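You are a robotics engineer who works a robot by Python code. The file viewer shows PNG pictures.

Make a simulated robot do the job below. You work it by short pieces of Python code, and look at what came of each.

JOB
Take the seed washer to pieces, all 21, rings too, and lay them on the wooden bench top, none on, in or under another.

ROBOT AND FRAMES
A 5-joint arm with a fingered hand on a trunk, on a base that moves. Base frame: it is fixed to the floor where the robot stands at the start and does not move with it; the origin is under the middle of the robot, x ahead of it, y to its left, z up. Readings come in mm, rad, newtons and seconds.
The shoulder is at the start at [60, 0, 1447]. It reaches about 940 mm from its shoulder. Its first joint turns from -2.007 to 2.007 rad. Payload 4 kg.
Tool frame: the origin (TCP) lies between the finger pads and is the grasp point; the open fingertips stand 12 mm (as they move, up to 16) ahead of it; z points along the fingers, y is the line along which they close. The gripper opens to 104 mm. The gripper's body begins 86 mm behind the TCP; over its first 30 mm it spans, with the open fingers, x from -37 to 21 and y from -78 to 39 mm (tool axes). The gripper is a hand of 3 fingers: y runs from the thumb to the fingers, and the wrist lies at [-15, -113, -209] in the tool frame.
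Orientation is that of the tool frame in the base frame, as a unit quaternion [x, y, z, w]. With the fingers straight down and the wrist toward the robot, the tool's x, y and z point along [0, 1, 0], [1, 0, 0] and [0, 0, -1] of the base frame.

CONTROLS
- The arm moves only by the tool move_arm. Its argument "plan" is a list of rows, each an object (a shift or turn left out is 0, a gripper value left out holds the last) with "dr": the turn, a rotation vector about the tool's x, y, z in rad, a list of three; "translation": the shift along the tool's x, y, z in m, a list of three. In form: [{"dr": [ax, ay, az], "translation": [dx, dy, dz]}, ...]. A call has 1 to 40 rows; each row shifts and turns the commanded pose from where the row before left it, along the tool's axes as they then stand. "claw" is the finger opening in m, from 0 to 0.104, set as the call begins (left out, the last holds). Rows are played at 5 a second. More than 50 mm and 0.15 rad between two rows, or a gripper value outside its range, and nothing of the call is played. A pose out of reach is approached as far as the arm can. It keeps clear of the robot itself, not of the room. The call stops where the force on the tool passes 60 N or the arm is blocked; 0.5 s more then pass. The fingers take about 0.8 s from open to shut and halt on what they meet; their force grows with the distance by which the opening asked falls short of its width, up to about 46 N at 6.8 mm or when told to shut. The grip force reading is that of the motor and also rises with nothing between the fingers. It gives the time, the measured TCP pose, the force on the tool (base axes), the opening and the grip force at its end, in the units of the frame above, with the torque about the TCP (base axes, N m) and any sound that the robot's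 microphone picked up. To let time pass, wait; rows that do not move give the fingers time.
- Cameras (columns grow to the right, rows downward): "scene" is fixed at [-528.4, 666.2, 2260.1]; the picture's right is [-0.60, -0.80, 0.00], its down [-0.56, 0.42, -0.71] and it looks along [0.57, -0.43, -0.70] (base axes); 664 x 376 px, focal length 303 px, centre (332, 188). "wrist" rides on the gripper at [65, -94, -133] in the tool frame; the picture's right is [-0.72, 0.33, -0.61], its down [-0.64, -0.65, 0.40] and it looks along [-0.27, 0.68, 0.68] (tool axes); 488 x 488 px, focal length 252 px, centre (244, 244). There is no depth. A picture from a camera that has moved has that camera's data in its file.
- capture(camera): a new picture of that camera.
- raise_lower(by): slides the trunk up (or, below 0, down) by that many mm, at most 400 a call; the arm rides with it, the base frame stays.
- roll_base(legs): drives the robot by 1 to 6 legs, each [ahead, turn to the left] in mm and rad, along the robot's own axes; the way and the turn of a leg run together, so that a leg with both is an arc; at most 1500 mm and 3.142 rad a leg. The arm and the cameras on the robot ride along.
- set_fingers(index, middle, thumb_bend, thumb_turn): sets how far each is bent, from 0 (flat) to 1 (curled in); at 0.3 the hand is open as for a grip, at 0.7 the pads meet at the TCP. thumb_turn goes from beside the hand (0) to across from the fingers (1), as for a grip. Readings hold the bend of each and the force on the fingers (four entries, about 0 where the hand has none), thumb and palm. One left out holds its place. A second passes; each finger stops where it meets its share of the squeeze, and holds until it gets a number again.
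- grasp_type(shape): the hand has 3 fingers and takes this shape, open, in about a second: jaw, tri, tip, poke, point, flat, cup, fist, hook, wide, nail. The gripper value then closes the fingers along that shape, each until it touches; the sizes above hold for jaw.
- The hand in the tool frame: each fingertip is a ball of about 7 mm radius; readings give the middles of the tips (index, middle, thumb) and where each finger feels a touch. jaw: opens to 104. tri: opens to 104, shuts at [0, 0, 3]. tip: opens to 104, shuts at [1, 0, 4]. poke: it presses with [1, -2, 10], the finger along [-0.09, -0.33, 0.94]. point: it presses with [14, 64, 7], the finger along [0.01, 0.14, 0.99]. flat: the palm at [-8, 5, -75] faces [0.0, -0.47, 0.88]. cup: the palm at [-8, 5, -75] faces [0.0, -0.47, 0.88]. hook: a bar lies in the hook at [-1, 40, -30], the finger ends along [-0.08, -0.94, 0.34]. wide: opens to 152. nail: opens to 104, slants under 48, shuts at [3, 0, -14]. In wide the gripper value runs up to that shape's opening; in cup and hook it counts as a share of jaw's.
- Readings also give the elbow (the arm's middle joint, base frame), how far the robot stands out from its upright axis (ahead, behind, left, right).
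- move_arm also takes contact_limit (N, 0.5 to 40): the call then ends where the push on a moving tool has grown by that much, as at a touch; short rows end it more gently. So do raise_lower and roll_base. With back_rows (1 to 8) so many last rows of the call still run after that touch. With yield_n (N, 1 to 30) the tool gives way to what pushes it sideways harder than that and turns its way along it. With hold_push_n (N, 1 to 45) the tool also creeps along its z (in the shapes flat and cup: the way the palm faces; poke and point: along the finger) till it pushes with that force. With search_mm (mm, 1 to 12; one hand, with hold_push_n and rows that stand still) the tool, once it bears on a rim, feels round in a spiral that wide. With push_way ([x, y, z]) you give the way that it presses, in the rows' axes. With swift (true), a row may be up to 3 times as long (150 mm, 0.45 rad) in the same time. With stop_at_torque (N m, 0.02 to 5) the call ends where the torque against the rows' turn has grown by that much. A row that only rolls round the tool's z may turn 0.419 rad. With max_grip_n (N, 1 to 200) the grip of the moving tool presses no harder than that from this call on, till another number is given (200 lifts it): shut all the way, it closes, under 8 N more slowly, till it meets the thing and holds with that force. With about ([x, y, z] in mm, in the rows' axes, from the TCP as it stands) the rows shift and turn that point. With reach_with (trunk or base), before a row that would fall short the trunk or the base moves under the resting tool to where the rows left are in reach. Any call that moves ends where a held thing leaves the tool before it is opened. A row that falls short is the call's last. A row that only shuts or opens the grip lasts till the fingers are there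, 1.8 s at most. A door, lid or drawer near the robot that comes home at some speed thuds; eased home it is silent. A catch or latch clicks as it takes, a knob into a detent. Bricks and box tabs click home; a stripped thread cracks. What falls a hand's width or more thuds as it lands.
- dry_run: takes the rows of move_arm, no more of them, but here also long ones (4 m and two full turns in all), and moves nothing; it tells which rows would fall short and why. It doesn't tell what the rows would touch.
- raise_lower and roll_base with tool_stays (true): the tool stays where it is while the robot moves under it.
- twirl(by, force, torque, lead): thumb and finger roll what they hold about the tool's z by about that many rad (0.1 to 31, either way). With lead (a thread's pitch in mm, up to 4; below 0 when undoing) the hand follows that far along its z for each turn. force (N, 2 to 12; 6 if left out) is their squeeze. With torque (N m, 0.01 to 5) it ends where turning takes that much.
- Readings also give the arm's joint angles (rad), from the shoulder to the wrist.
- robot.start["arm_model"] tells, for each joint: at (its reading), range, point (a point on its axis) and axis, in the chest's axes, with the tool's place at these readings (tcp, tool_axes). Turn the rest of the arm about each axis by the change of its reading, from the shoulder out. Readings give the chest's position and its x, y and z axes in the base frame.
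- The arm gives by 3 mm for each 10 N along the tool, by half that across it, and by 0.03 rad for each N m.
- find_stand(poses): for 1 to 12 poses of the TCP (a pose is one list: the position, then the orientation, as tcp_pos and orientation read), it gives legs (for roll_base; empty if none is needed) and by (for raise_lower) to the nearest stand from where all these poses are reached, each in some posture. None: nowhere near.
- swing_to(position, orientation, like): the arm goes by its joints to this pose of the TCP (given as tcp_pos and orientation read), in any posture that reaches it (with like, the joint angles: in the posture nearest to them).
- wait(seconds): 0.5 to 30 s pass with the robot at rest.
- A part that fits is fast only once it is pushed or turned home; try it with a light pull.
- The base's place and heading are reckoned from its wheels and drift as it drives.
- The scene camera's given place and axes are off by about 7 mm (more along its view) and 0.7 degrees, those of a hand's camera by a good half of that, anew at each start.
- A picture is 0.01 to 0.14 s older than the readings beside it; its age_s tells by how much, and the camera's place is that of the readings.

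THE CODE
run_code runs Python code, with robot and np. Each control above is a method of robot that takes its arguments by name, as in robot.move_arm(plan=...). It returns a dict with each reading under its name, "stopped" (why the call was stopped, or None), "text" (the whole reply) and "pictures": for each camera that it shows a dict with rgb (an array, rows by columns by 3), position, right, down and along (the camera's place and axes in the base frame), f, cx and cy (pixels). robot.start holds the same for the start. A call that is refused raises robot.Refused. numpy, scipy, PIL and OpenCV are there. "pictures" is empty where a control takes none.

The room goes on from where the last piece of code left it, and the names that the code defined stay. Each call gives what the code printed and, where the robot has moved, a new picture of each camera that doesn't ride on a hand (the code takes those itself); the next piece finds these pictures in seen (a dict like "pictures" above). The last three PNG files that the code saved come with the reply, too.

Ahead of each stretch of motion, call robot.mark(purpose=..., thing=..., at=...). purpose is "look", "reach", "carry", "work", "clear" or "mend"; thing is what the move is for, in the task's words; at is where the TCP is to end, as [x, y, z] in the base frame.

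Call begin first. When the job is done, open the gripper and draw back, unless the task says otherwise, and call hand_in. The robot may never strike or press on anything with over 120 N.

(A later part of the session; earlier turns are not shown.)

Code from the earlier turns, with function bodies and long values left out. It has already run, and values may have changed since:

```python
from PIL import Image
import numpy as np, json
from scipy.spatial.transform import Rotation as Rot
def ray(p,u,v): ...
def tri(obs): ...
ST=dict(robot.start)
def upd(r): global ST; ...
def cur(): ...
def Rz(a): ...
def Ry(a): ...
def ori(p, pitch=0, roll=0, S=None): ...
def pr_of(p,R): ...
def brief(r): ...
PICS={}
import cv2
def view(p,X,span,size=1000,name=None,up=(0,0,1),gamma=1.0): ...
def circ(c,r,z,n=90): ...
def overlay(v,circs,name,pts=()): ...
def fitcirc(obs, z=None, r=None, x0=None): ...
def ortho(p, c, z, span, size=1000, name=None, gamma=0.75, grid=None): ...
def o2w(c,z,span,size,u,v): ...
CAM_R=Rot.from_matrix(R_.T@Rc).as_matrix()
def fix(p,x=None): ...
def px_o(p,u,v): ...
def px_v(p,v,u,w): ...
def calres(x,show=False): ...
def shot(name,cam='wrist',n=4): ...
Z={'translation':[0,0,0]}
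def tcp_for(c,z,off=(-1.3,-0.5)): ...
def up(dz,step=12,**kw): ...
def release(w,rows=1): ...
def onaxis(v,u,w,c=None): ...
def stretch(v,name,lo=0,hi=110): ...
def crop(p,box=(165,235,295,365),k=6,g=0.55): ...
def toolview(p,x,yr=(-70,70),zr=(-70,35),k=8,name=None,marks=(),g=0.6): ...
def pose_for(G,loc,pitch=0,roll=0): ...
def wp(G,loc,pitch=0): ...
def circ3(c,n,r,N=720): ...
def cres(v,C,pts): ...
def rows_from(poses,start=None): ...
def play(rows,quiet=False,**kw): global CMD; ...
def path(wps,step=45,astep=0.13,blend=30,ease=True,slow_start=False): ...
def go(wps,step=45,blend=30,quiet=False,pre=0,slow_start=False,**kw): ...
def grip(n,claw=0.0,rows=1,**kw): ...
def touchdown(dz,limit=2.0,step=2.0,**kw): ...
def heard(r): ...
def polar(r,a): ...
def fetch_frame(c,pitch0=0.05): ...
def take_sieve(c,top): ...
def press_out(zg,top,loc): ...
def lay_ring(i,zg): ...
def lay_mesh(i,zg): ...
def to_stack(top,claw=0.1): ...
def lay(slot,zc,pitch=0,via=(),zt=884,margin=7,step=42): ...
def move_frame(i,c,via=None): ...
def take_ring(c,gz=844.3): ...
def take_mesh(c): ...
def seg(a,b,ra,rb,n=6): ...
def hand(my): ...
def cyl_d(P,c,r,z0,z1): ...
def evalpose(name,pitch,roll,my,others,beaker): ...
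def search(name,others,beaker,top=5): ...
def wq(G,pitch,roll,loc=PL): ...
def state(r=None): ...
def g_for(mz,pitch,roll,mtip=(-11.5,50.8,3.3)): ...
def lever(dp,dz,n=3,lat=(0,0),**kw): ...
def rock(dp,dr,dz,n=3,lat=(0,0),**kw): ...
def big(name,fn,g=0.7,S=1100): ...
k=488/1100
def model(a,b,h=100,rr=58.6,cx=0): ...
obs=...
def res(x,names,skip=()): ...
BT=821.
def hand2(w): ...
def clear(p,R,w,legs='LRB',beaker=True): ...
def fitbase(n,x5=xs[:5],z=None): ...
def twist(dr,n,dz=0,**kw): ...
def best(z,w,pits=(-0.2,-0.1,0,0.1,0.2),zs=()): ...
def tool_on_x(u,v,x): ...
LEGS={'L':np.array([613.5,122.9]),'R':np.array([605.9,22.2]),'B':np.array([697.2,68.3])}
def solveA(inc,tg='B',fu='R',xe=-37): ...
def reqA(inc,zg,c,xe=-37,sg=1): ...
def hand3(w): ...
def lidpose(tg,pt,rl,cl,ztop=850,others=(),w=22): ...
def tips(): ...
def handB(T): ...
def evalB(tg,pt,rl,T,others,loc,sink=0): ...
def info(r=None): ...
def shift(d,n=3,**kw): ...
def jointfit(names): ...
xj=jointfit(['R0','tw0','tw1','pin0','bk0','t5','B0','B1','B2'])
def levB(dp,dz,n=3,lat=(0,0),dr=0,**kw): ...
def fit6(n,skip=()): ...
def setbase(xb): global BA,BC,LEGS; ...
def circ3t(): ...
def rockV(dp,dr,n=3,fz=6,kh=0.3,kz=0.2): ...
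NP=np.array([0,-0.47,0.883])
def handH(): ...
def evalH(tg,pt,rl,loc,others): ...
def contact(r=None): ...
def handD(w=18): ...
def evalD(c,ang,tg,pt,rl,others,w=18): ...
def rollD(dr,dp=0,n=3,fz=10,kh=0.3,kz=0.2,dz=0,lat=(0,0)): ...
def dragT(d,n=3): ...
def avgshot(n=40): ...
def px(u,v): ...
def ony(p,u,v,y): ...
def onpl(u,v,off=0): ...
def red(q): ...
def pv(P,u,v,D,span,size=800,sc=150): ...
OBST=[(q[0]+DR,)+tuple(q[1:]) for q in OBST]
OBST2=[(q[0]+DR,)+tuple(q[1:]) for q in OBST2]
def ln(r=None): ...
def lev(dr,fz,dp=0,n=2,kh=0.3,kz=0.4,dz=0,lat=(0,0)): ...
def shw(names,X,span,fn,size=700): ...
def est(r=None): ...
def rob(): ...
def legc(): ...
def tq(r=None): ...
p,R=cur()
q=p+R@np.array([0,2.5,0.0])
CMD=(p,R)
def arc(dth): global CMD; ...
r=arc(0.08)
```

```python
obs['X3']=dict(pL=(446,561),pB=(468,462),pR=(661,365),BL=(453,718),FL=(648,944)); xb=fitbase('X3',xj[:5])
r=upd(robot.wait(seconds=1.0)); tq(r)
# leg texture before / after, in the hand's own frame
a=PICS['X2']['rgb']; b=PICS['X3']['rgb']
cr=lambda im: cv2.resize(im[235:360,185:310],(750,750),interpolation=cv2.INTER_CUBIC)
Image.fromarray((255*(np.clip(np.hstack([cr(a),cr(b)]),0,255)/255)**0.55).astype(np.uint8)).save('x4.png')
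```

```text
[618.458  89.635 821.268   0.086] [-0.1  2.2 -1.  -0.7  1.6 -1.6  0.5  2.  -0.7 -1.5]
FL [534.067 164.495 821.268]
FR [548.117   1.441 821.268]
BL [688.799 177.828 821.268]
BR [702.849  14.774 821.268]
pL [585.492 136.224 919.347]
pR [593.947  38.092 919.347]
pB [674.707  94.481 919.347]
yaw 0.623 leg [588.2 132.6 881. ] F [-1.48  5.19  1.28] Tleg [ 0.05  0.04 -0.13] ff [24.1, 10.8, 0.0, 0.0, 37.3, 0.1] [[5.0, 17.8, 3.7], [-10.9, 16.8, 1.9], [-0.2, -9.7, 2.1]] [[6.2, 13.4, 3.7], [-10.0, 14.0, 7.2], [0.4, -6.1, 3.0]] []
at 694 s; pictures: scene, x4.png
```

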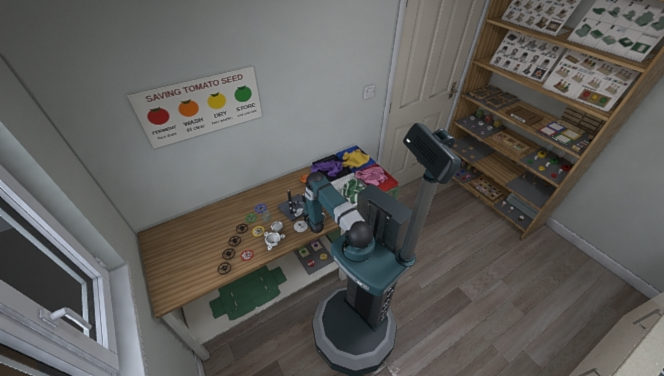

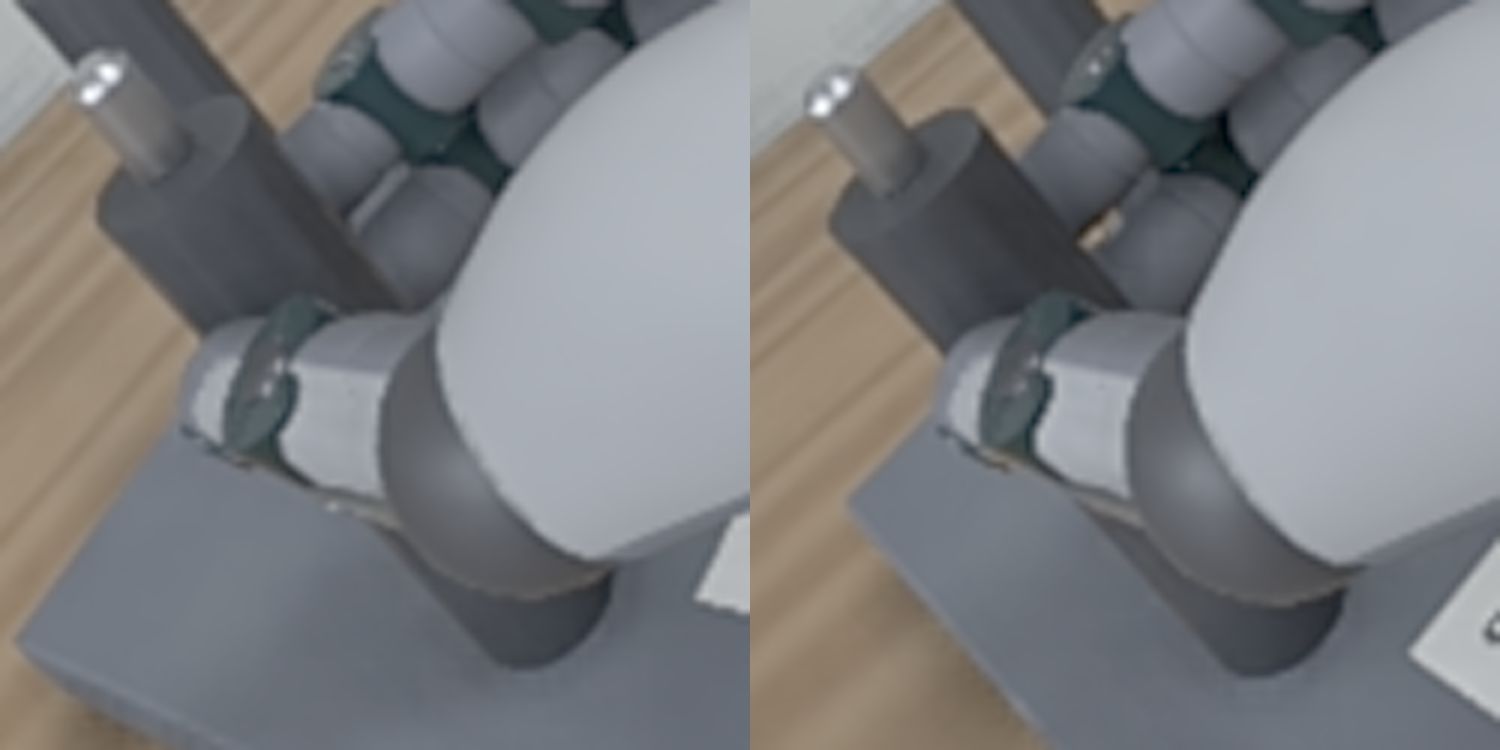

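```python
setbase(xb); OFF=np.array([-3.,10.])
OBST=[(q[0]+OFF,)+tuple(q[1:]) for q in OBST]; OBST2=[(q[0]+OFF,)+tuple(q[1:]) for q in OBST2]
LK=np.array([-2.5,-4,-66.]); print(NP)
def handK(w):
    S,tag=handD(w); return np.vstack([S,[-15,-113,-209,52]]),np.r_[tag,['wj']]
def evalK(c,zg,pt,rl,loc,w=45,others='RB'):
    S,tag=handK(w); p,R=pose_for(np.r_[c,zg],loc,pt,rl); P=p+S[:,:3]@R.T; rad=S[:,3]
    o={n:min((cyl_d(P,LEGS[n],10,BT,904.5)-rad).min(),(cyl_d(P,LEGS[n],4,BT,921)-rad).min()) for n in others}
    for t in ('palm','t3','t2','i3','m3'): o[t]=(cyl_d(P[tag==t],c,10,BT,904.5)-rad[tag==t]).min()
    o['ob']=min((cyl_d(P,*q)-rad).min() for q in OBST2)
    for t in ('m1','m3','palm','wrist','wj'): o['z'+t]=(P[:,2]-rad)[tag==t].min()
    print(pt,rl,'up',R[2].round(2),'n.up %.2f'%(R[2]@NP),'wrist',P[-1].round(),{k_:round(v) for k_,v in o.items()})
for pt in (0.76,0.85,0.92):
    for rl in (1.42,1.6,1.7,1.8): evalK(LEGS['L'],875,pt,rl,LK)
```

```text
{'L': array([585.492, 136.224]), 'R': array([593.947,  38.092]), 'B': array([674.707,  94.481])} [618.049  89.599] 0.08595375453522595
[ 0.    -0.47   0.883]
0.76 1.42 up [ 0.98  0.02 -0.22] n.up -0.20 wrist [406. 129. 892.] {'R': 36, 'B': 18, 'palm': -1, 't3': 7, 't2': 19, 'i3': 20, 'm3': 23, 'ob': 19, 'zm1': 845, 'zm3': 850, 'zpalm': 851, 'zwrist': 845, 'zwj': 840}
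0.76 1.6 up [ 0.99 -0.12 -0.11] n.up -0.04 wrist [406. 131. 892.] {'R': 38, 'B': 17, 'palm': 1, 't3': 6, 't2': 19, 'i3': 22, 'm3': 21, 'ob': 19, 'zm1': 846, 'zm3': 846, 'zpalm': 847, 'zwrist': 845, 'zwj': 840}
0.76 1.7 up [ 0.98 -0.2  -0.05] n.up 0.05 wrist [406. 131. 892.] {'R': 39, 'B': 17, 'palm': 1, 't3': 6, 't2': 18, 'i3': 23, 'm3': 19, 'ob': 20, 'zm1': 846, 'zm3': 844, 'zpalm': 844, 'zwrist': 846, 'zwj': 840}
0.76 1.8 up [ 0.96 -0.28  0.  ] n.up 0.13 wrist [406. 132. 893.] {'R': 40, 'B': 17, 'palm': 0, 't3': 5, 't2': 17, 'i3': 23, 'm3': 17, 'ob': 20, 'zm1': 846, 'zm3': 841, 'zpalm': 841, 'zwrist': 846, 'zwj': 841}
0.85 1.42 up [ 0.99  0.07 -0.15] n.up -0.17 wrist [405. 129. 876.] {'R': 36, 'B': 17, 'palm': 0, 't3': 7, 't2': 19, 'i3': 20, 'm3': 23, 'ob': 11, 'zm1': 852, 'zm3': 855, 'zpalm': 844, 'zwrist': 837, 'zwj': 824}
0.85 1.6 up [ 1.   -0.07 -0.04] n.up -0.01 wrist [405. 131. 876.] {'R': 38, 'B': 17, 'palm': 1, 't3': 7, 't2': 19, 'i3': 22, 'm3': 21, 'ob': 11, 'zm1': 853, 'zm3': 850, 'zpalm': 845, 'zwrist': 837, 'zwj': 824}
0.85 1.7 up [ 0.99 -0.15  0.02] n.up 0.08 wrist [405. 131. 876.] {'R': 40, 'B': 17, 'palm': 0, 't3': 6, 't2': 18, 'i3': 22, 'm3': 20, 'ob': 11, 'zm1': 853, 'zm3': 846, 'zpalm': 844, 'zwrist': 837, 'zwj': 824}
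0.85 1.8 up [ 0.97 -0.23  0.08] n.up 0.17 wrist [405. 132. 877.] {'R': 40, 'B': 17, 'palm': -1, 't3': 6, 't2': 17, 'i3': 23, 'm3': 18, 'ob': 11, 'zm1': 853, 'zm3': 842, 'zpalm': 841, 'zwrist': 837, 'zwj': 825}
0.92 1.42 up [ 0.99  0.12 -0.09] n.up -0.14 wrist [406. 129. 863.] {'R': 37, 'B': 17, 'palm': 0, 't3': 7, 't2': 19, 'i3': 19, 'm3': 23, 'ob': 4, 'zm1': 857, 'zm3': 858, 'zpalm': 839, 'zwrist': 828, 'zwj': 811}
0.92 1.6 up [ 1.   -0.03  0.01] n.up 0.02 wrist [406. 131. 863.] {'R': 38, 'B': 17, 'palm': 1, 't3': 7, 't2': 19, 'i3': 21, 'm3': 22, 'ob': 4, 'zm1': 858, 'zm3': 851, 'zpalm': 840, 'zwrist': 828, 'zwj': 811}
0.92 1.7 up [ 0.99 -0.11  0.07] n.up 0.11 wrist [406. 131. 864.] {'R': 40, 'B': 17, 'palm': 0, 't3': 7, 't2': 18, 'i3': 22, 'm3': 20, 'ob': 4, 'zm1': 858, 'zm3': 847, 'zpalm': 841, 'zwrist': 829, 'zwj': 812}
0.92 1.8 up [ 0.97 -0.18  0.13] n.up 0.20 wrist [406. 132. 864.] {'R': 40, 'B': 17, 'palm': -2, 't3': 6, 't2': 17, 'i3': 23, 'm3': 19, 'ob': 4, 'zm1': 858, 'zm3': 843, 'zpalm': 841, 'zwrist': 829, 'zwj': 812}
at 694 s; pictures: none, as the robot has not moved
```

```python
Lxy=np.array([587.0,134.5])
robot.mark(purpose='reach',thing='leg',at=[635,165,880])
CMD=cur()
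r=go([wq(np.r_[Lxy,879],0.85,1.6,(-2.5,-1,-54))],pre=2,claw=0.042,step=25,slow_start=True); 
def arc2(dth,c0,**kw):
    global CMD
    c=rob(); d=np.array(c0)-c[:2]; hd=np.array([np.cos(c[2]),np.sin(c[2])]); rr=d@np.array([hd[1],-hd[0]])
    r=upd(robot.roll_base(legs=[[-rr*dth,dth]],**kw)); CMD=cur(); print('ahead %.0f'%(d@hd),'rob',rob(),r['stopped']); return r
r=arc2(-0.42,Lxy); ln(r)
shot('X4','wrist',n=6); big('X4','x5.png')
```

```text
{'time_s': 697.3, 'stopped': None, 'tcp_pos': [630.9, 167.8, 879.6], 'contact_force': [0.0, 0.1, 0.8], 'ft_torque': [-0.02, 0.03, 0.0], 'gripper_width': 42.6, 'grip_force': 0.1, 'finger forces': [0.1, 0.1, 0.1, 0.0, 0.0, 0.0]}
   err [0.937 0.476 0.464] tips [[5.5, 28.5, 4.3], [-10.4, 28.3, 2.9], [-0.9, -28.9, 3.4]] touch None 
ahead 12 rob [ 27.    299.1     1.278] None
z 880.0 F [-0.8, 0.9, 0.2] T [0.02, -0.01, -0.02] ff [0.0, 0.1, 0.0, 0.1, 0.1, 0.0] tipz [883.5, 867.7, 880.8] [[5.5, 28.5, 4.3], [-10.4, 28.3, 2.9], [-0.9, -28.9, 3.4]] []
at 700 s; pictures: scene, x5.png
```

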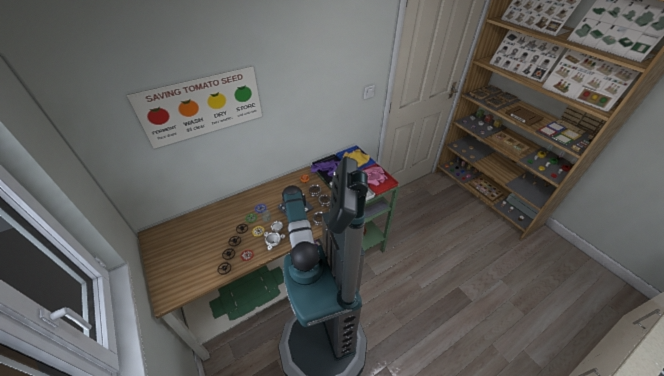

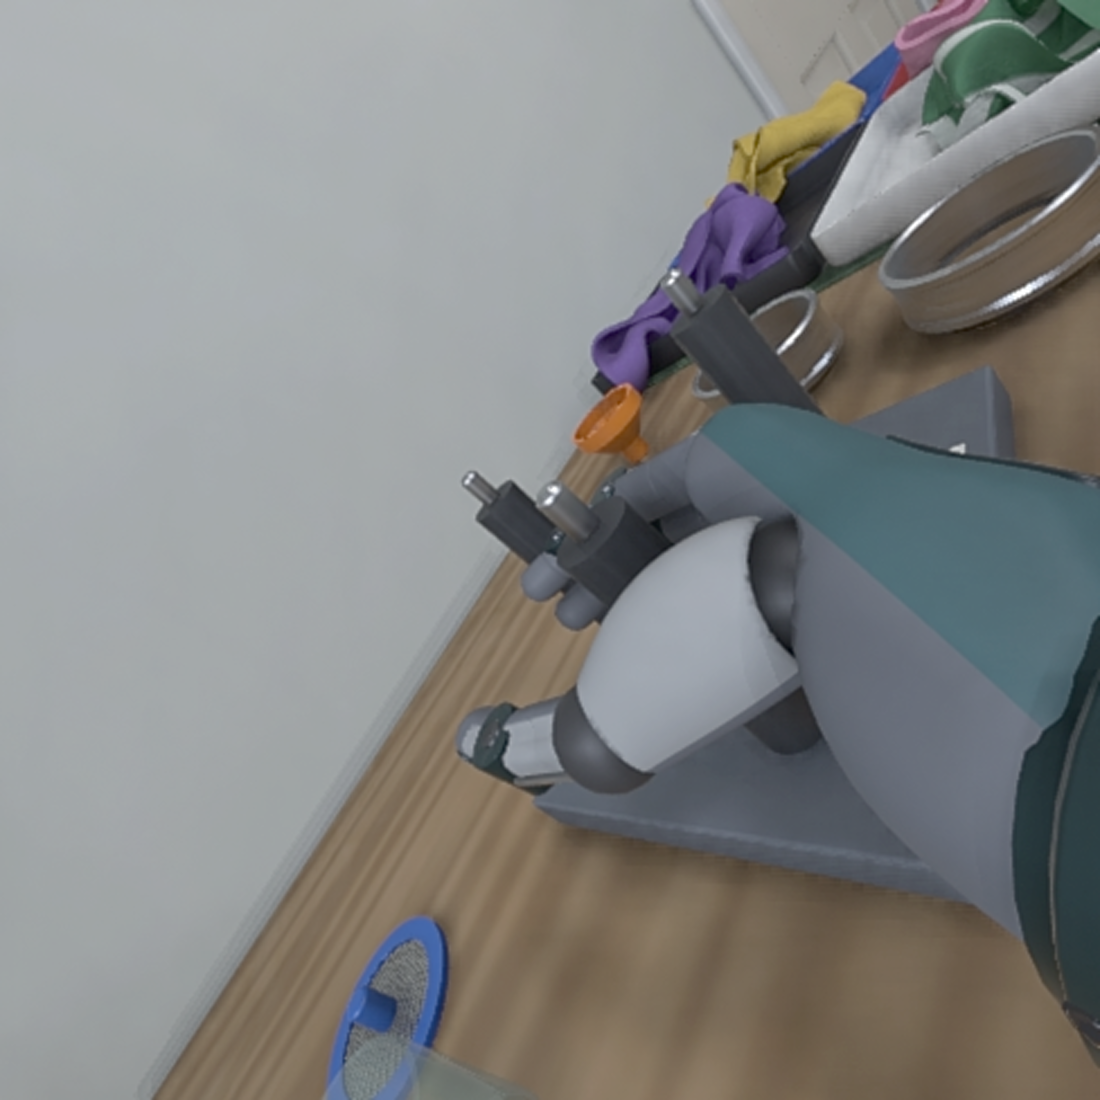

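```python
obs['X4']=dict(pL=(547,493),pB=(467,478),pR=(671,276),BL=(533,802),FR=(991,368)); xb=fitbase('X4',xj[:5]); setbase(xb)
def legtool(c=None,z=None):
    p,R=cur(); c=LEGS['L'] if c is None else c; a=R.T@(np.r_[c,870]-p); u=R[2]; return a+u*(-2.5-a[0])/u[0]
print('leg in tool',legtool())
def feel(d,limit=2.5,step=2.0):
    p,R=CMD; d=np.array(d,float); w=R@d; w[2]=0; n=int(np.ceil(np.linalg.norm(w)/step)); pt,rl=pr_of(p,R)
    poses=[(p+w*i/n,ori(p+w*i/n,pt,rl)) for i in range(1,n+1)]
    r=play(rows_from(poses),quiet=True,contact_limit=limit); ln(r); print(r.get('touch'),'F tool',(cur()[1].T@np.array(r['contact_force'])).round(1),'leg',legtool().round(1)); return r
lt=legtool(); r=feel(lt-np.array([-2.5,-4,-72]))
```

```text
[623.191  92.725 819.373   0.079] [ 0.3  0.7  0.1 -1.2 -0.1  0.1 -0.2  0.4 -0.3 -0.4]
FL [539.31  168.158 819.373]
FR [552.252   5.012 819.373]
BL [694.129 180.439 819.373]
BR [707.071  17.293 819.373]
pL [590.541 139.538 917.452]
pR [598.33   41.351 917.452]
pB [679.471  97.19  917.452]
{'L': array([590.541, 139.538]), 'R': array([598.33 ,  41.351]), 'B': array([679.471,  97.19 ])} [622.781  92.693] 0.07916002318815761
leg in tool [ -2.5    -3.488 -52.183]
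z 879.9 F [-0.3, -0.6, -0.3] T [-0.02, -0.03, 0.0] ff [0.0, 0.0, 0.0, 0.0, 0.1, 0.1] tipz [883.4, 867.6, 880.7] [[5.5, 28.5, 4.3], [-10.4, 28.3, 2.9], [-0.9, -28.9, 3.4]] [] 
None F tool [-0.3  0.5 -0.4] leg [ -2.5  -4.8 -73.1]
at 702 s; pictures: scene
```

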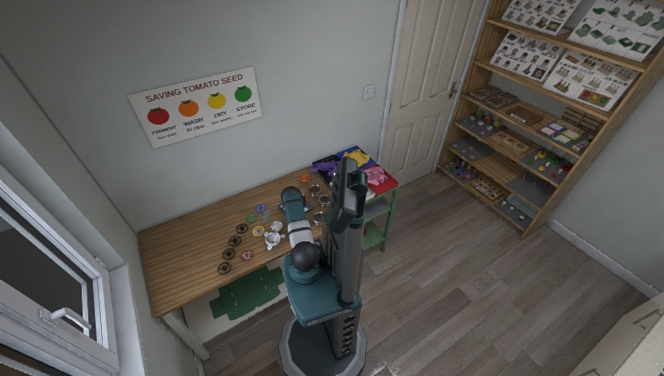

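```python
r=feel([0,-1,12])
shot('X5','wrist',n=6); big('X5','x6.png')
```

```text
{'time_s': 703.1, 'stopped': "stopped in row 3: the force on the tool changed by as much as was asked; the commanded pose now lies on the row's line, as far along as the tool got", 'tcp_pos': [664.8, 157.3, 879.7], 'contact_force': [-2.8, -6.5, -0.6], 'ft_torque': [0.05, -0.03, 0.39], 'gripper_width': 42.6, 'grip_force': 0.1, 'finger forces': [0.0, 0.0, 0.0, 0.0, 0.0, 7.6]}
   err [-8.124 -0.842 -0.265] tips [[5.5, 28.5, 4.3], [-10.4, 28.3, 2.9], [-0.9, -28.9, 3.4]] touch None 
z 879.7 F [-2.8, -6.5, -0.6] T [0.05, -0.03, 0.39] ff [0.0, 0.0, 0.0, 0.0, 0.0, 7.6] tipz [883.1, 867.3, 880.6] [[5.5, 28.5, 4.3], [-10.4, 28.3, 2.9], [-0.9, -28.9, 3.4]] [] stopped in row 3: the force on the tool changed by as much as was asked; the commanded pose now lies on the row's line, as far along as the tool got
None F tool [-0.4  5.5 -4.5] leg [ -2.5  -3.1 -76.2]
at 703 s; pictures: scene, x6.png
```

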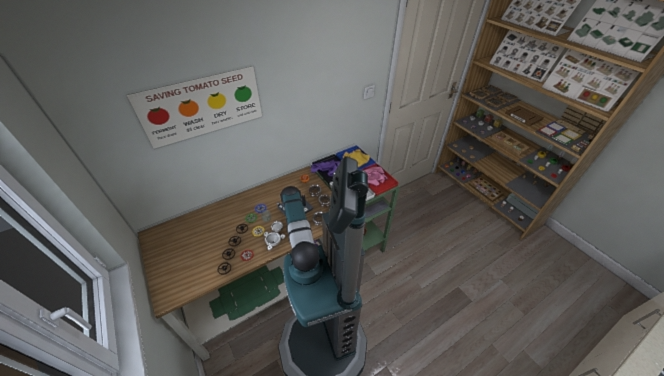

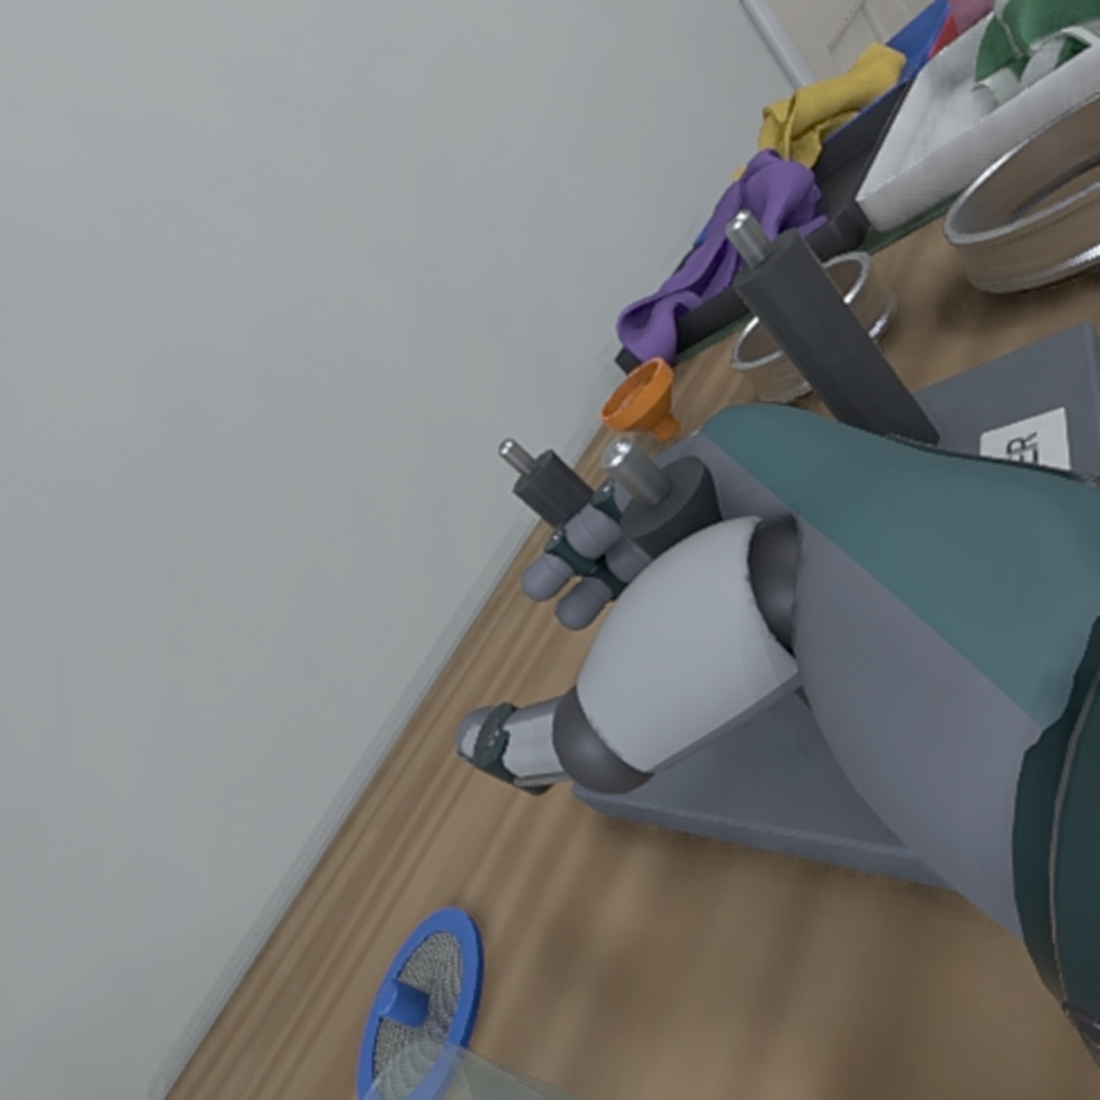

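```python
robot.mark(purpose='work',thing='leg, unscrewed',at=[664,157,880])
r=upd(robot.set_fingers(index=1.0,middle=1.0)); ln(r); print(r['bend'],r.get('touch'))
r=upd(robot.wait(seconds=1.0)); ln(r); print(r['bend'],r.get('touch'))
shot('X6','wrist',n=6); big('X6','x7.png')
```

```text
z 880.0 F [-3.88, -6.32, -0.17] T [0.06, -0.05, 0.4] ff [0.1, 0.0, 0.1, 0.1, 0.0, 7.7] tipz [885.9, 872.8, 880.9] [[3.8, -17.1, -26.5], [-10.0, -18.4, -40.0], [-0.9, -28.9, 3.4]] [] 
[0.85, 0.91, 0.54, 1.0] None
z 879.4 F [-3.01, -4.39, -0.05] T [0.02, -0.06, -0.12] ff [0.0, 2.9, 0.1, 0.0, 0.0, 2.1] tipz [887.4, 872.2, 880.2] [[5.4, -11.9, -50.1], [-9.9, -8.5, -57.4], [-0.9, -28.9, 3.4]] [] 
[0.96, 1.0, 0.45, 1.0] [None, [-9.9, -5.5, -61.3], None]
at 705 s; pictures: scene, x7.png
```

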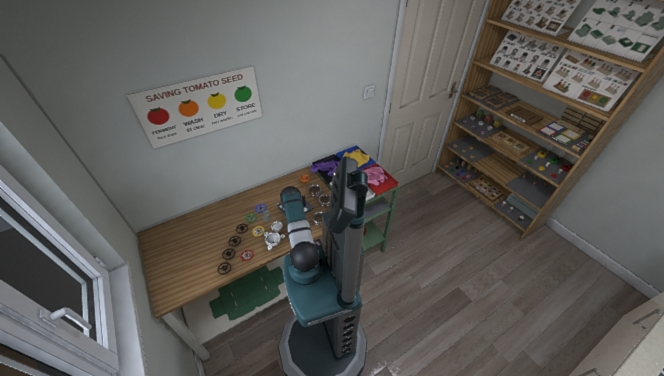

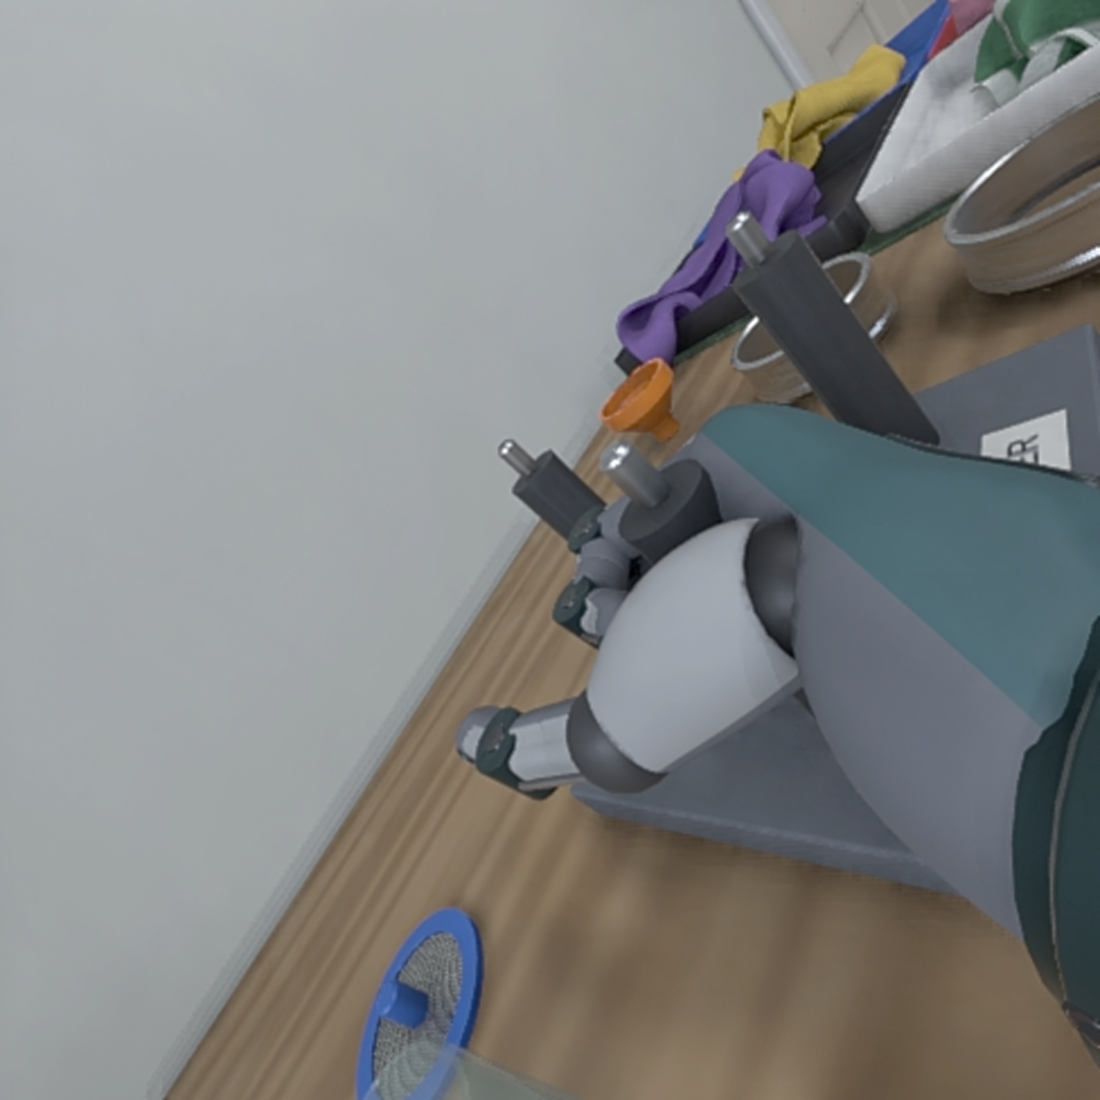

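```python
r=upd(robot.set_fingers(thumb_bend=0.95)); ln(r); print(r['bend'],r.get('touch'),r['contact_force'])
r=upd(robot.wait(seconds=1.0)); ln(r); print(r['bend'],r.get('touch'),r['contact_force'],r['grip_force'])
shot('X7','wrist',n=6); big('X7','x8.png')
```

```text
z 879.1 F [0.23, 4.74, -0.05] T [-0.33, -0.26, 0.03] ff [8.2, 0.1, 0.1, 0.0, 26.1, 29.7] tipz [887.4, 872.2, 880.8] [[5.9, -2.3, -59.3], [-9.6, -9.5, -56.0], [1.9, 20.4, -20.6]] [] 
[1.0, 1.0, 0.86, 0.93] [[5.7, -2.4, -57.6], None, [11.6, -11.8, -73.5]] [-2.2, -0.3, 0.2]
z 879.5 F [-1.13, -5.25, 0.0] T [-0.15, -0.26, 0.41] ff [10.8, 0.9, 0.1, 0.1, 17.1, 27.9] tipz [887.0, 873.7, 881.0] [[5.4, -3.1, -59.0], [-8.1, -6.7, -58.3], [2.0, 21.1, -20.5]] [] 
[1.0, 1.0, 0.87, 0.93] [[4.9, -2.8, -58.3], [-9.1, -3.6, -63.4], [12.7, -11.8, -73.1]] [-0.2, -5.9, 0.0] 28.7
at 708 s; pictures: scene, x8.png
```

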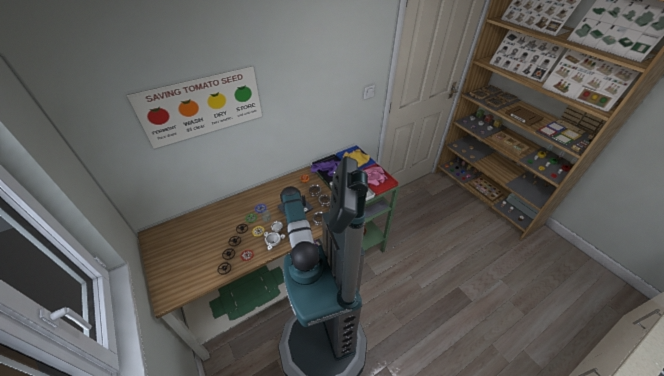

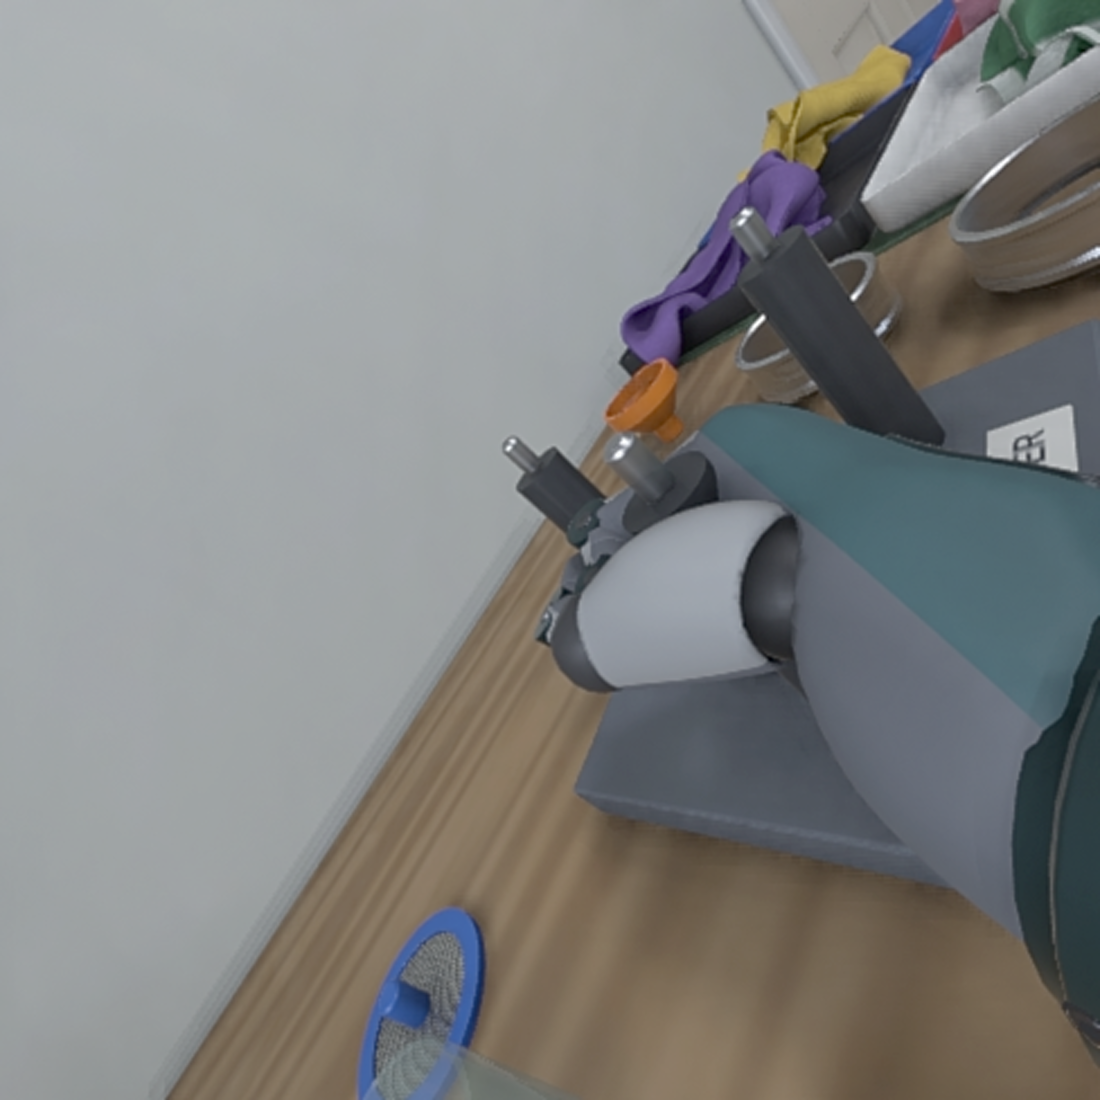

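```python
r=upd(robot.set_fingers(thumb_bend=1.0,thumb_turn=1.0,index=1.0,middle=1.0)); ln(r); print(r['bend'],r.get('touch'),r['contact_force'])
r=upd(robot.wait(seconds=0.6)); ln(r); print(r['bend'],r.get('touch'),r['contact_force'],r['grip_force'])
```

```text
z 879.0 F [-1.34, -5.53, 0.31] T [0.03, -0.18, 0.39] ff [6.2, 0.2, 0.1, 0.0, 7.8, 11.7] tipz [885.8, 871.4, 883.3] [[4.5, -7.0, -57.7], [-10.0, -8.0, -57.0], [4.8, 15.3, -14.8]] [] 
[0.99, 0.99, 0.82, 0.96] [[5.6, -10.0, -53.4], None, [11.5, -13.3, -67.7]] [-1.1, -5.2, -0.2]
z 879.1 F [-2.21, -6.31, -0.17] T [-0.02, -0.22, 0.39] ff [4.5, 0.5, 0.1, 0.0, 5.2, 12.1] tipz [885.7, 871.5, 883.4] [[4.4, -5.9, -57.8], [-10.0, -8.0, -57.0], [4.8, 15.3, -14.8]] [] 
[0.99, 1.0, 0.81, 0.96] [[5.5, -8.6, -53.7], [-10.2, -3.5, -62.0], [11.3, -11.9, -68.8]] [-2.6, -5.6, 0.0] 10.6
at 710 s; pictures: scene
```

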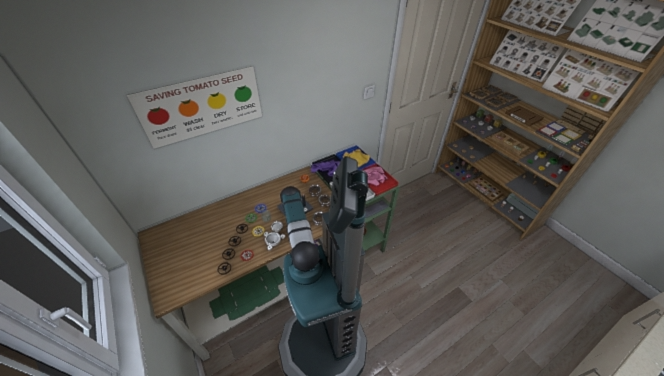

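```python
r=upd(robot.set_fingers(thumb_bend=1.0)); ln(r); print(r['bend'],r.get('touch'),r['contact_force'])
r=upd(robot.wait(seconds=1.0)); ln(r); print(r['bend'],r.get('touch'),r['contact_force'],r['grip_force'])
```

```text
z 880.6 F [-1.51, 3.47, 0.69] T [-0.48, -0.1, -0.31] ff [7.3, 0.6, 0.0, 0.0, 20.3, 18.3] tipz [887.3, 873.9, 898.6] [[3.5, -7.9, -60.1], [-9.7, -7.8, -57.1], [18.1, 33.2, -33.8]] [] 
[1.0, 1.0, 0.99, 0.71] [[4.5, -6.9, -64.2], [-8.0, -5.8, -59.7], [17.2, -11.1, -72.1]] [-2.4, 5.5, -0.3]
z 879.3 F [-2.91, 0.64, -0.08] T [-0.38, -0.22, 0.09] ff [0.0, 1.4, 0.0, 0.0, 50.9, 39.9] tipz [886.7, 870.0, 899.2] [[5.2, -3.1, -57.9], [-11.7, -6.6, -58.1], [20.7, 32.9, -29.1]] [] 
[1.0, 1.0, 1.0, 0.82] [None, [-10.7, -3.4, -62.1], [11.6, -9.8, -64.5]] [-1.9, -2.7, 0.3] 46.4
at 712 s; pictures: scene
```

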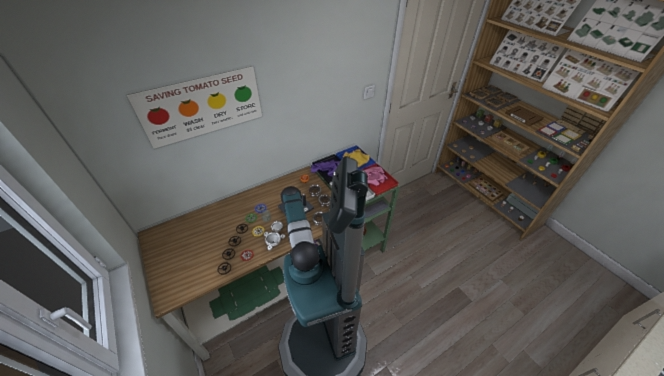

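```python
LCK=np.array([-2.5,-1,-71.])
def tk(r=None):
    r=r or ST; p,R=cur(); F=np.array(r['contact_force']); T=np.array(r['ft_torque'])+np.cross(-(R@LCK)/1000,F)
    print('yaw %.3f'%np.arctan2(R[1,2],R[0,2]),'leg',(p+R@LCK).round(1),'F',F,'Tleg',T.round(2),'ff',r['finger forces'],r['bend'],r.get('touch'),heard(r),r['stopped'] or '')
tk(); PICS['X8']=avgshot(8)
for i in range(3):
    p,R=cur(); r=arc2(0.1,(p+R@LCK)[:2]); tk(r)
PICS['X9']=avgshot(8); big('X9','x9.png')
```

```text
yaw 0.275 leg [594.3 136.4 879.4] F [-1.9 -2.7  0.3] Tleg [-0.37 -0.24 -0.06] ff [0.0, 1.4, 0.0, 0.0, 50.9, 39.9] [1.0, 1.0, 1.0, 0.82] [None, [-10.7, -3.4, -62.1], [11.6, -9.8, -64.5]] [] 
ahead 8 rob [ 11.5   242.9     1.373] None
yaw 0.365 leg [590.7 131.6 881.6] F [-3.2  6.   0.3] Tleg [-0.2  -0.29 -0.  ] ff [0.0, 1.6, 0.0, 0.0, 30.0, 14.4] [1.0, 1.0, 0.99, 0.82] [None, [-9.2, -4.0, -63.3], [12.1, -11.6, -63.4]] [] 
ahead 5 rob [  3.2   184.7     1.483] stopped in leg 1: the held thing left the tool; the commanded pose is now the measured one
yaw 0.442 leg [584.4 118.5 879. ] F [-4.6  3.4 -1.3] Tleg [-0.19 -0.11  0.18] ff [0.1, 0.5, 0.0, 0.0, 0.1, 14.6] [1.0, 0.99, 0.99, 0.81] [None, [-10.0, -2.6, -61.6], None] [] stopped in leg 1: the held thing left the tool; the commanded pose is now the measured one
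ahead -15 rob [  0.3   127.3     1.582] None
yaw 0.554 leg [586.4 121.4 880.2] F [-2.7 -6.2 -2.3] Tleg [-0.27  0.01 -0.1 ] ff [0.0, 0.2, 0.1, 0.0, 0.0, 22.6] [1.0, 1.0, 1.0, 0.82] None []
at 717 s; pictures: scene, x9.png
```

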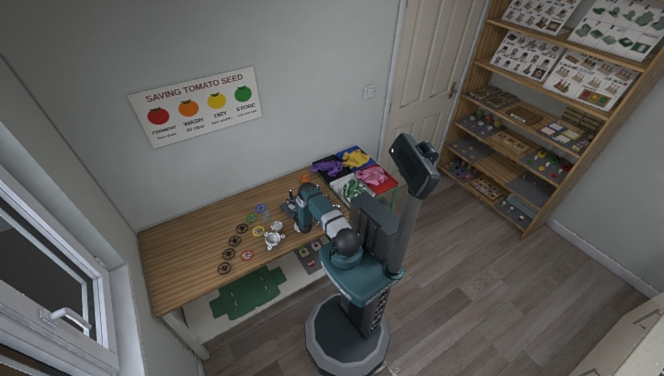

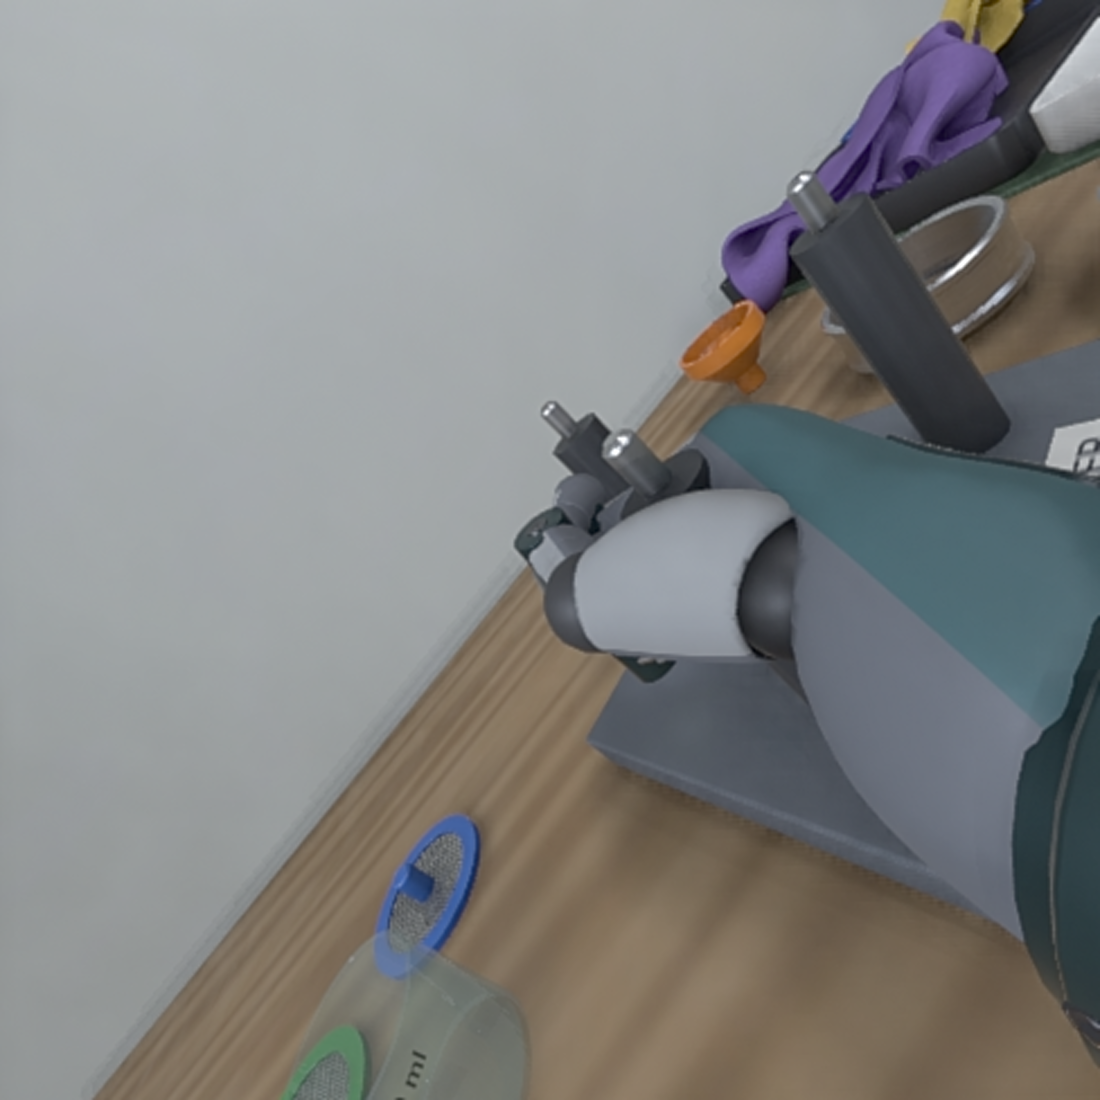

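```python
def tray(P,u,v,x):
    raw=P['raw']; Rc=np.stack([raw['right'],raw['down'],raw['along']],1); Rt=Rot.from_matrix(Rc).as_matrix()@CAM_R.T; p0=np.array(raw['position'])-Rt@np.array([65,-94,-133.])
    o,d=ray(P,u*k,v*k); o=Rt.T@(o-p0); d=Rt.T@d; return (o+d*(x-o[0])/d[0]).round(1)
for nm,P,pts in (('open42',PICS['X5'],dict(tip=(543,580,5.5),dip=(553,543,13),pip=(603,493,15))),('fist',PICS['X6'],dict(pip=(582,527,15),dip=(568,597,13))),('open48',PICS['W2'],dict(tip=(545,572,6),dip=(558,528,13),pip=(607,482,15))),('pinch',PICS['X3'],dict(dip=(545,552,13),pip=(600,495,15)))):
    print(nm,{k_:tray(P,*v).tolist() for k_,v in pts.items()})
obs['X9']=dict(pL=(617,443),pB=(549,408),pR=(803,181),BL=(586,739)); xb=fitbase('X9',xj[:5]); setbase(xb); print(legtool())
```

```text
open42 {'tip': [5.5, 24.4, -0.7], 'dip': [13.0, 28.7, -12.3], 'pip': [15.0, 35.8, -35.2]}
fist {'pip': [15.0, 21.6, -31.8], 'dip': [13.0, -8.1, -37.5]}
open48 {'tip': [6.0, 28.1, -0.3], 'dip': [13.0, 37.9, -10.3], 'pip': [15.0, 42.2, -34.6]}
pinch {'dip': [13.0, 25.9, -9.7], 'pip': [15.0, 35.8, -33.9]}
[619.469  78.097 819.034   0.147] [ 0.5  1.  -0.6 -0.8 -1.  -0.7  1.2 -0.1]
FL [530.655 147.653 819.034]
FR [554.657 -14.236 819.034]
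BL [684.281 170.429 819.034]
BR [708.283   8.541 819.034]
pL [583.713 122.582 917.113]
pR [598.159  25.151 917.113]
pB [675.316  86.377 917.113]
{'L': array([583.713, 122.582]), 'R': array([598.159,  25.151]), 'B': array([675.316,  86.377])} [619.063  78.036] 0.14718796865407682
[ -2.5    -3.447 -72.651]
at 717 s; pictures: none, as the robot has not moved
```

```python
robot.mark(purpose='mend',thing='leg',at=[565,118,882])
CMD=cur(); p,R=CMD
r=play(rows_from([(p-R@np.array([0,0,3.]),R)])+[Z]*4,claw=0.055,quiet=True); ln(r)
r=upd(robot.wait(seconds=0.5)); ln(r)
Lxy=LEGS['L']+[1,0]; CMD=cur()
r=go([wq(np.r_[Lxy,882],0.9,1.58,(0,0,26))],step=30,slow_start=True,contact_limit=5,quiet=True); ln(r)
r=upd(robot.grasp_type(shape='tip')); ln(r)
r=arc2(-0.30,Lxy); ln(r)
shot('Y0','wrist',n=6); big('Y0','y0.png')
```

```text
z 880.8 F [1.23, -7.51, -1.06] T [0.02, -0.06, 0.53] ff [0.0, 0.1, 0.1, 0.1, 0.0, 7.9] tipz [885.8, 868.8, 881.8] [[6.1, 34.3, 3.2], [-10.9, 34.3, 3.0], [0.0, -35.9, 3.4]] [] 
z 880.8 F [0.08, -6.85, -0.79] T [0.05, -0.08, 0.37] ff [0.0, 0.1, 0.0, 0.0, 0.0, 5.4] tipz [885.7, 868.7, 881.8] [[6.1, 34.3, 3.2], [-10.9, 34.3, 3.0], [0.0, -35.9, 3.4]] [] 
z 882.6 F [0.4, -0.2, 0.5] T [0.01, 0.0, 0.01] ff [0.1, 0.0, 0.2, 0.0, 0.1, 0.1] tipz [887.8, 870.8, 883.4] [[6.1, 34.3, 3.2], [-10.9, 34.3, 3.0], [0.0, -35.9, 3.4]] [] 
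z 882.7 F [-0.3, -1.2, 0.1] T [0.02, 0.0, 0.01] ff [0.0, 0.0, 0.1, 0.1, 0.1, 0.0] tipz [881.2, 875.0, 884.0] [[0.0, 57.2, 3.0], [-8.7, -4.2, -44.4], [-0.1, -58.7, 2.0]] [] 
ahead -13 rob [ 24.9   300.3     1.281] None
z 882.2 F [0.5, 0.4, 0.1] T [-0.01, 0.01, 0.0] ff [0.0, 0.0, 0.1, 0.1, 0.0, 0.0] tipz [880.8, 874.7, 883.6] [[0.0, 57.2, 3.0], [-8.6, -2.9, -47.5], [0.1, -59.4, 1.4]] []
at 730 s; pictures: scene, y0.png
```

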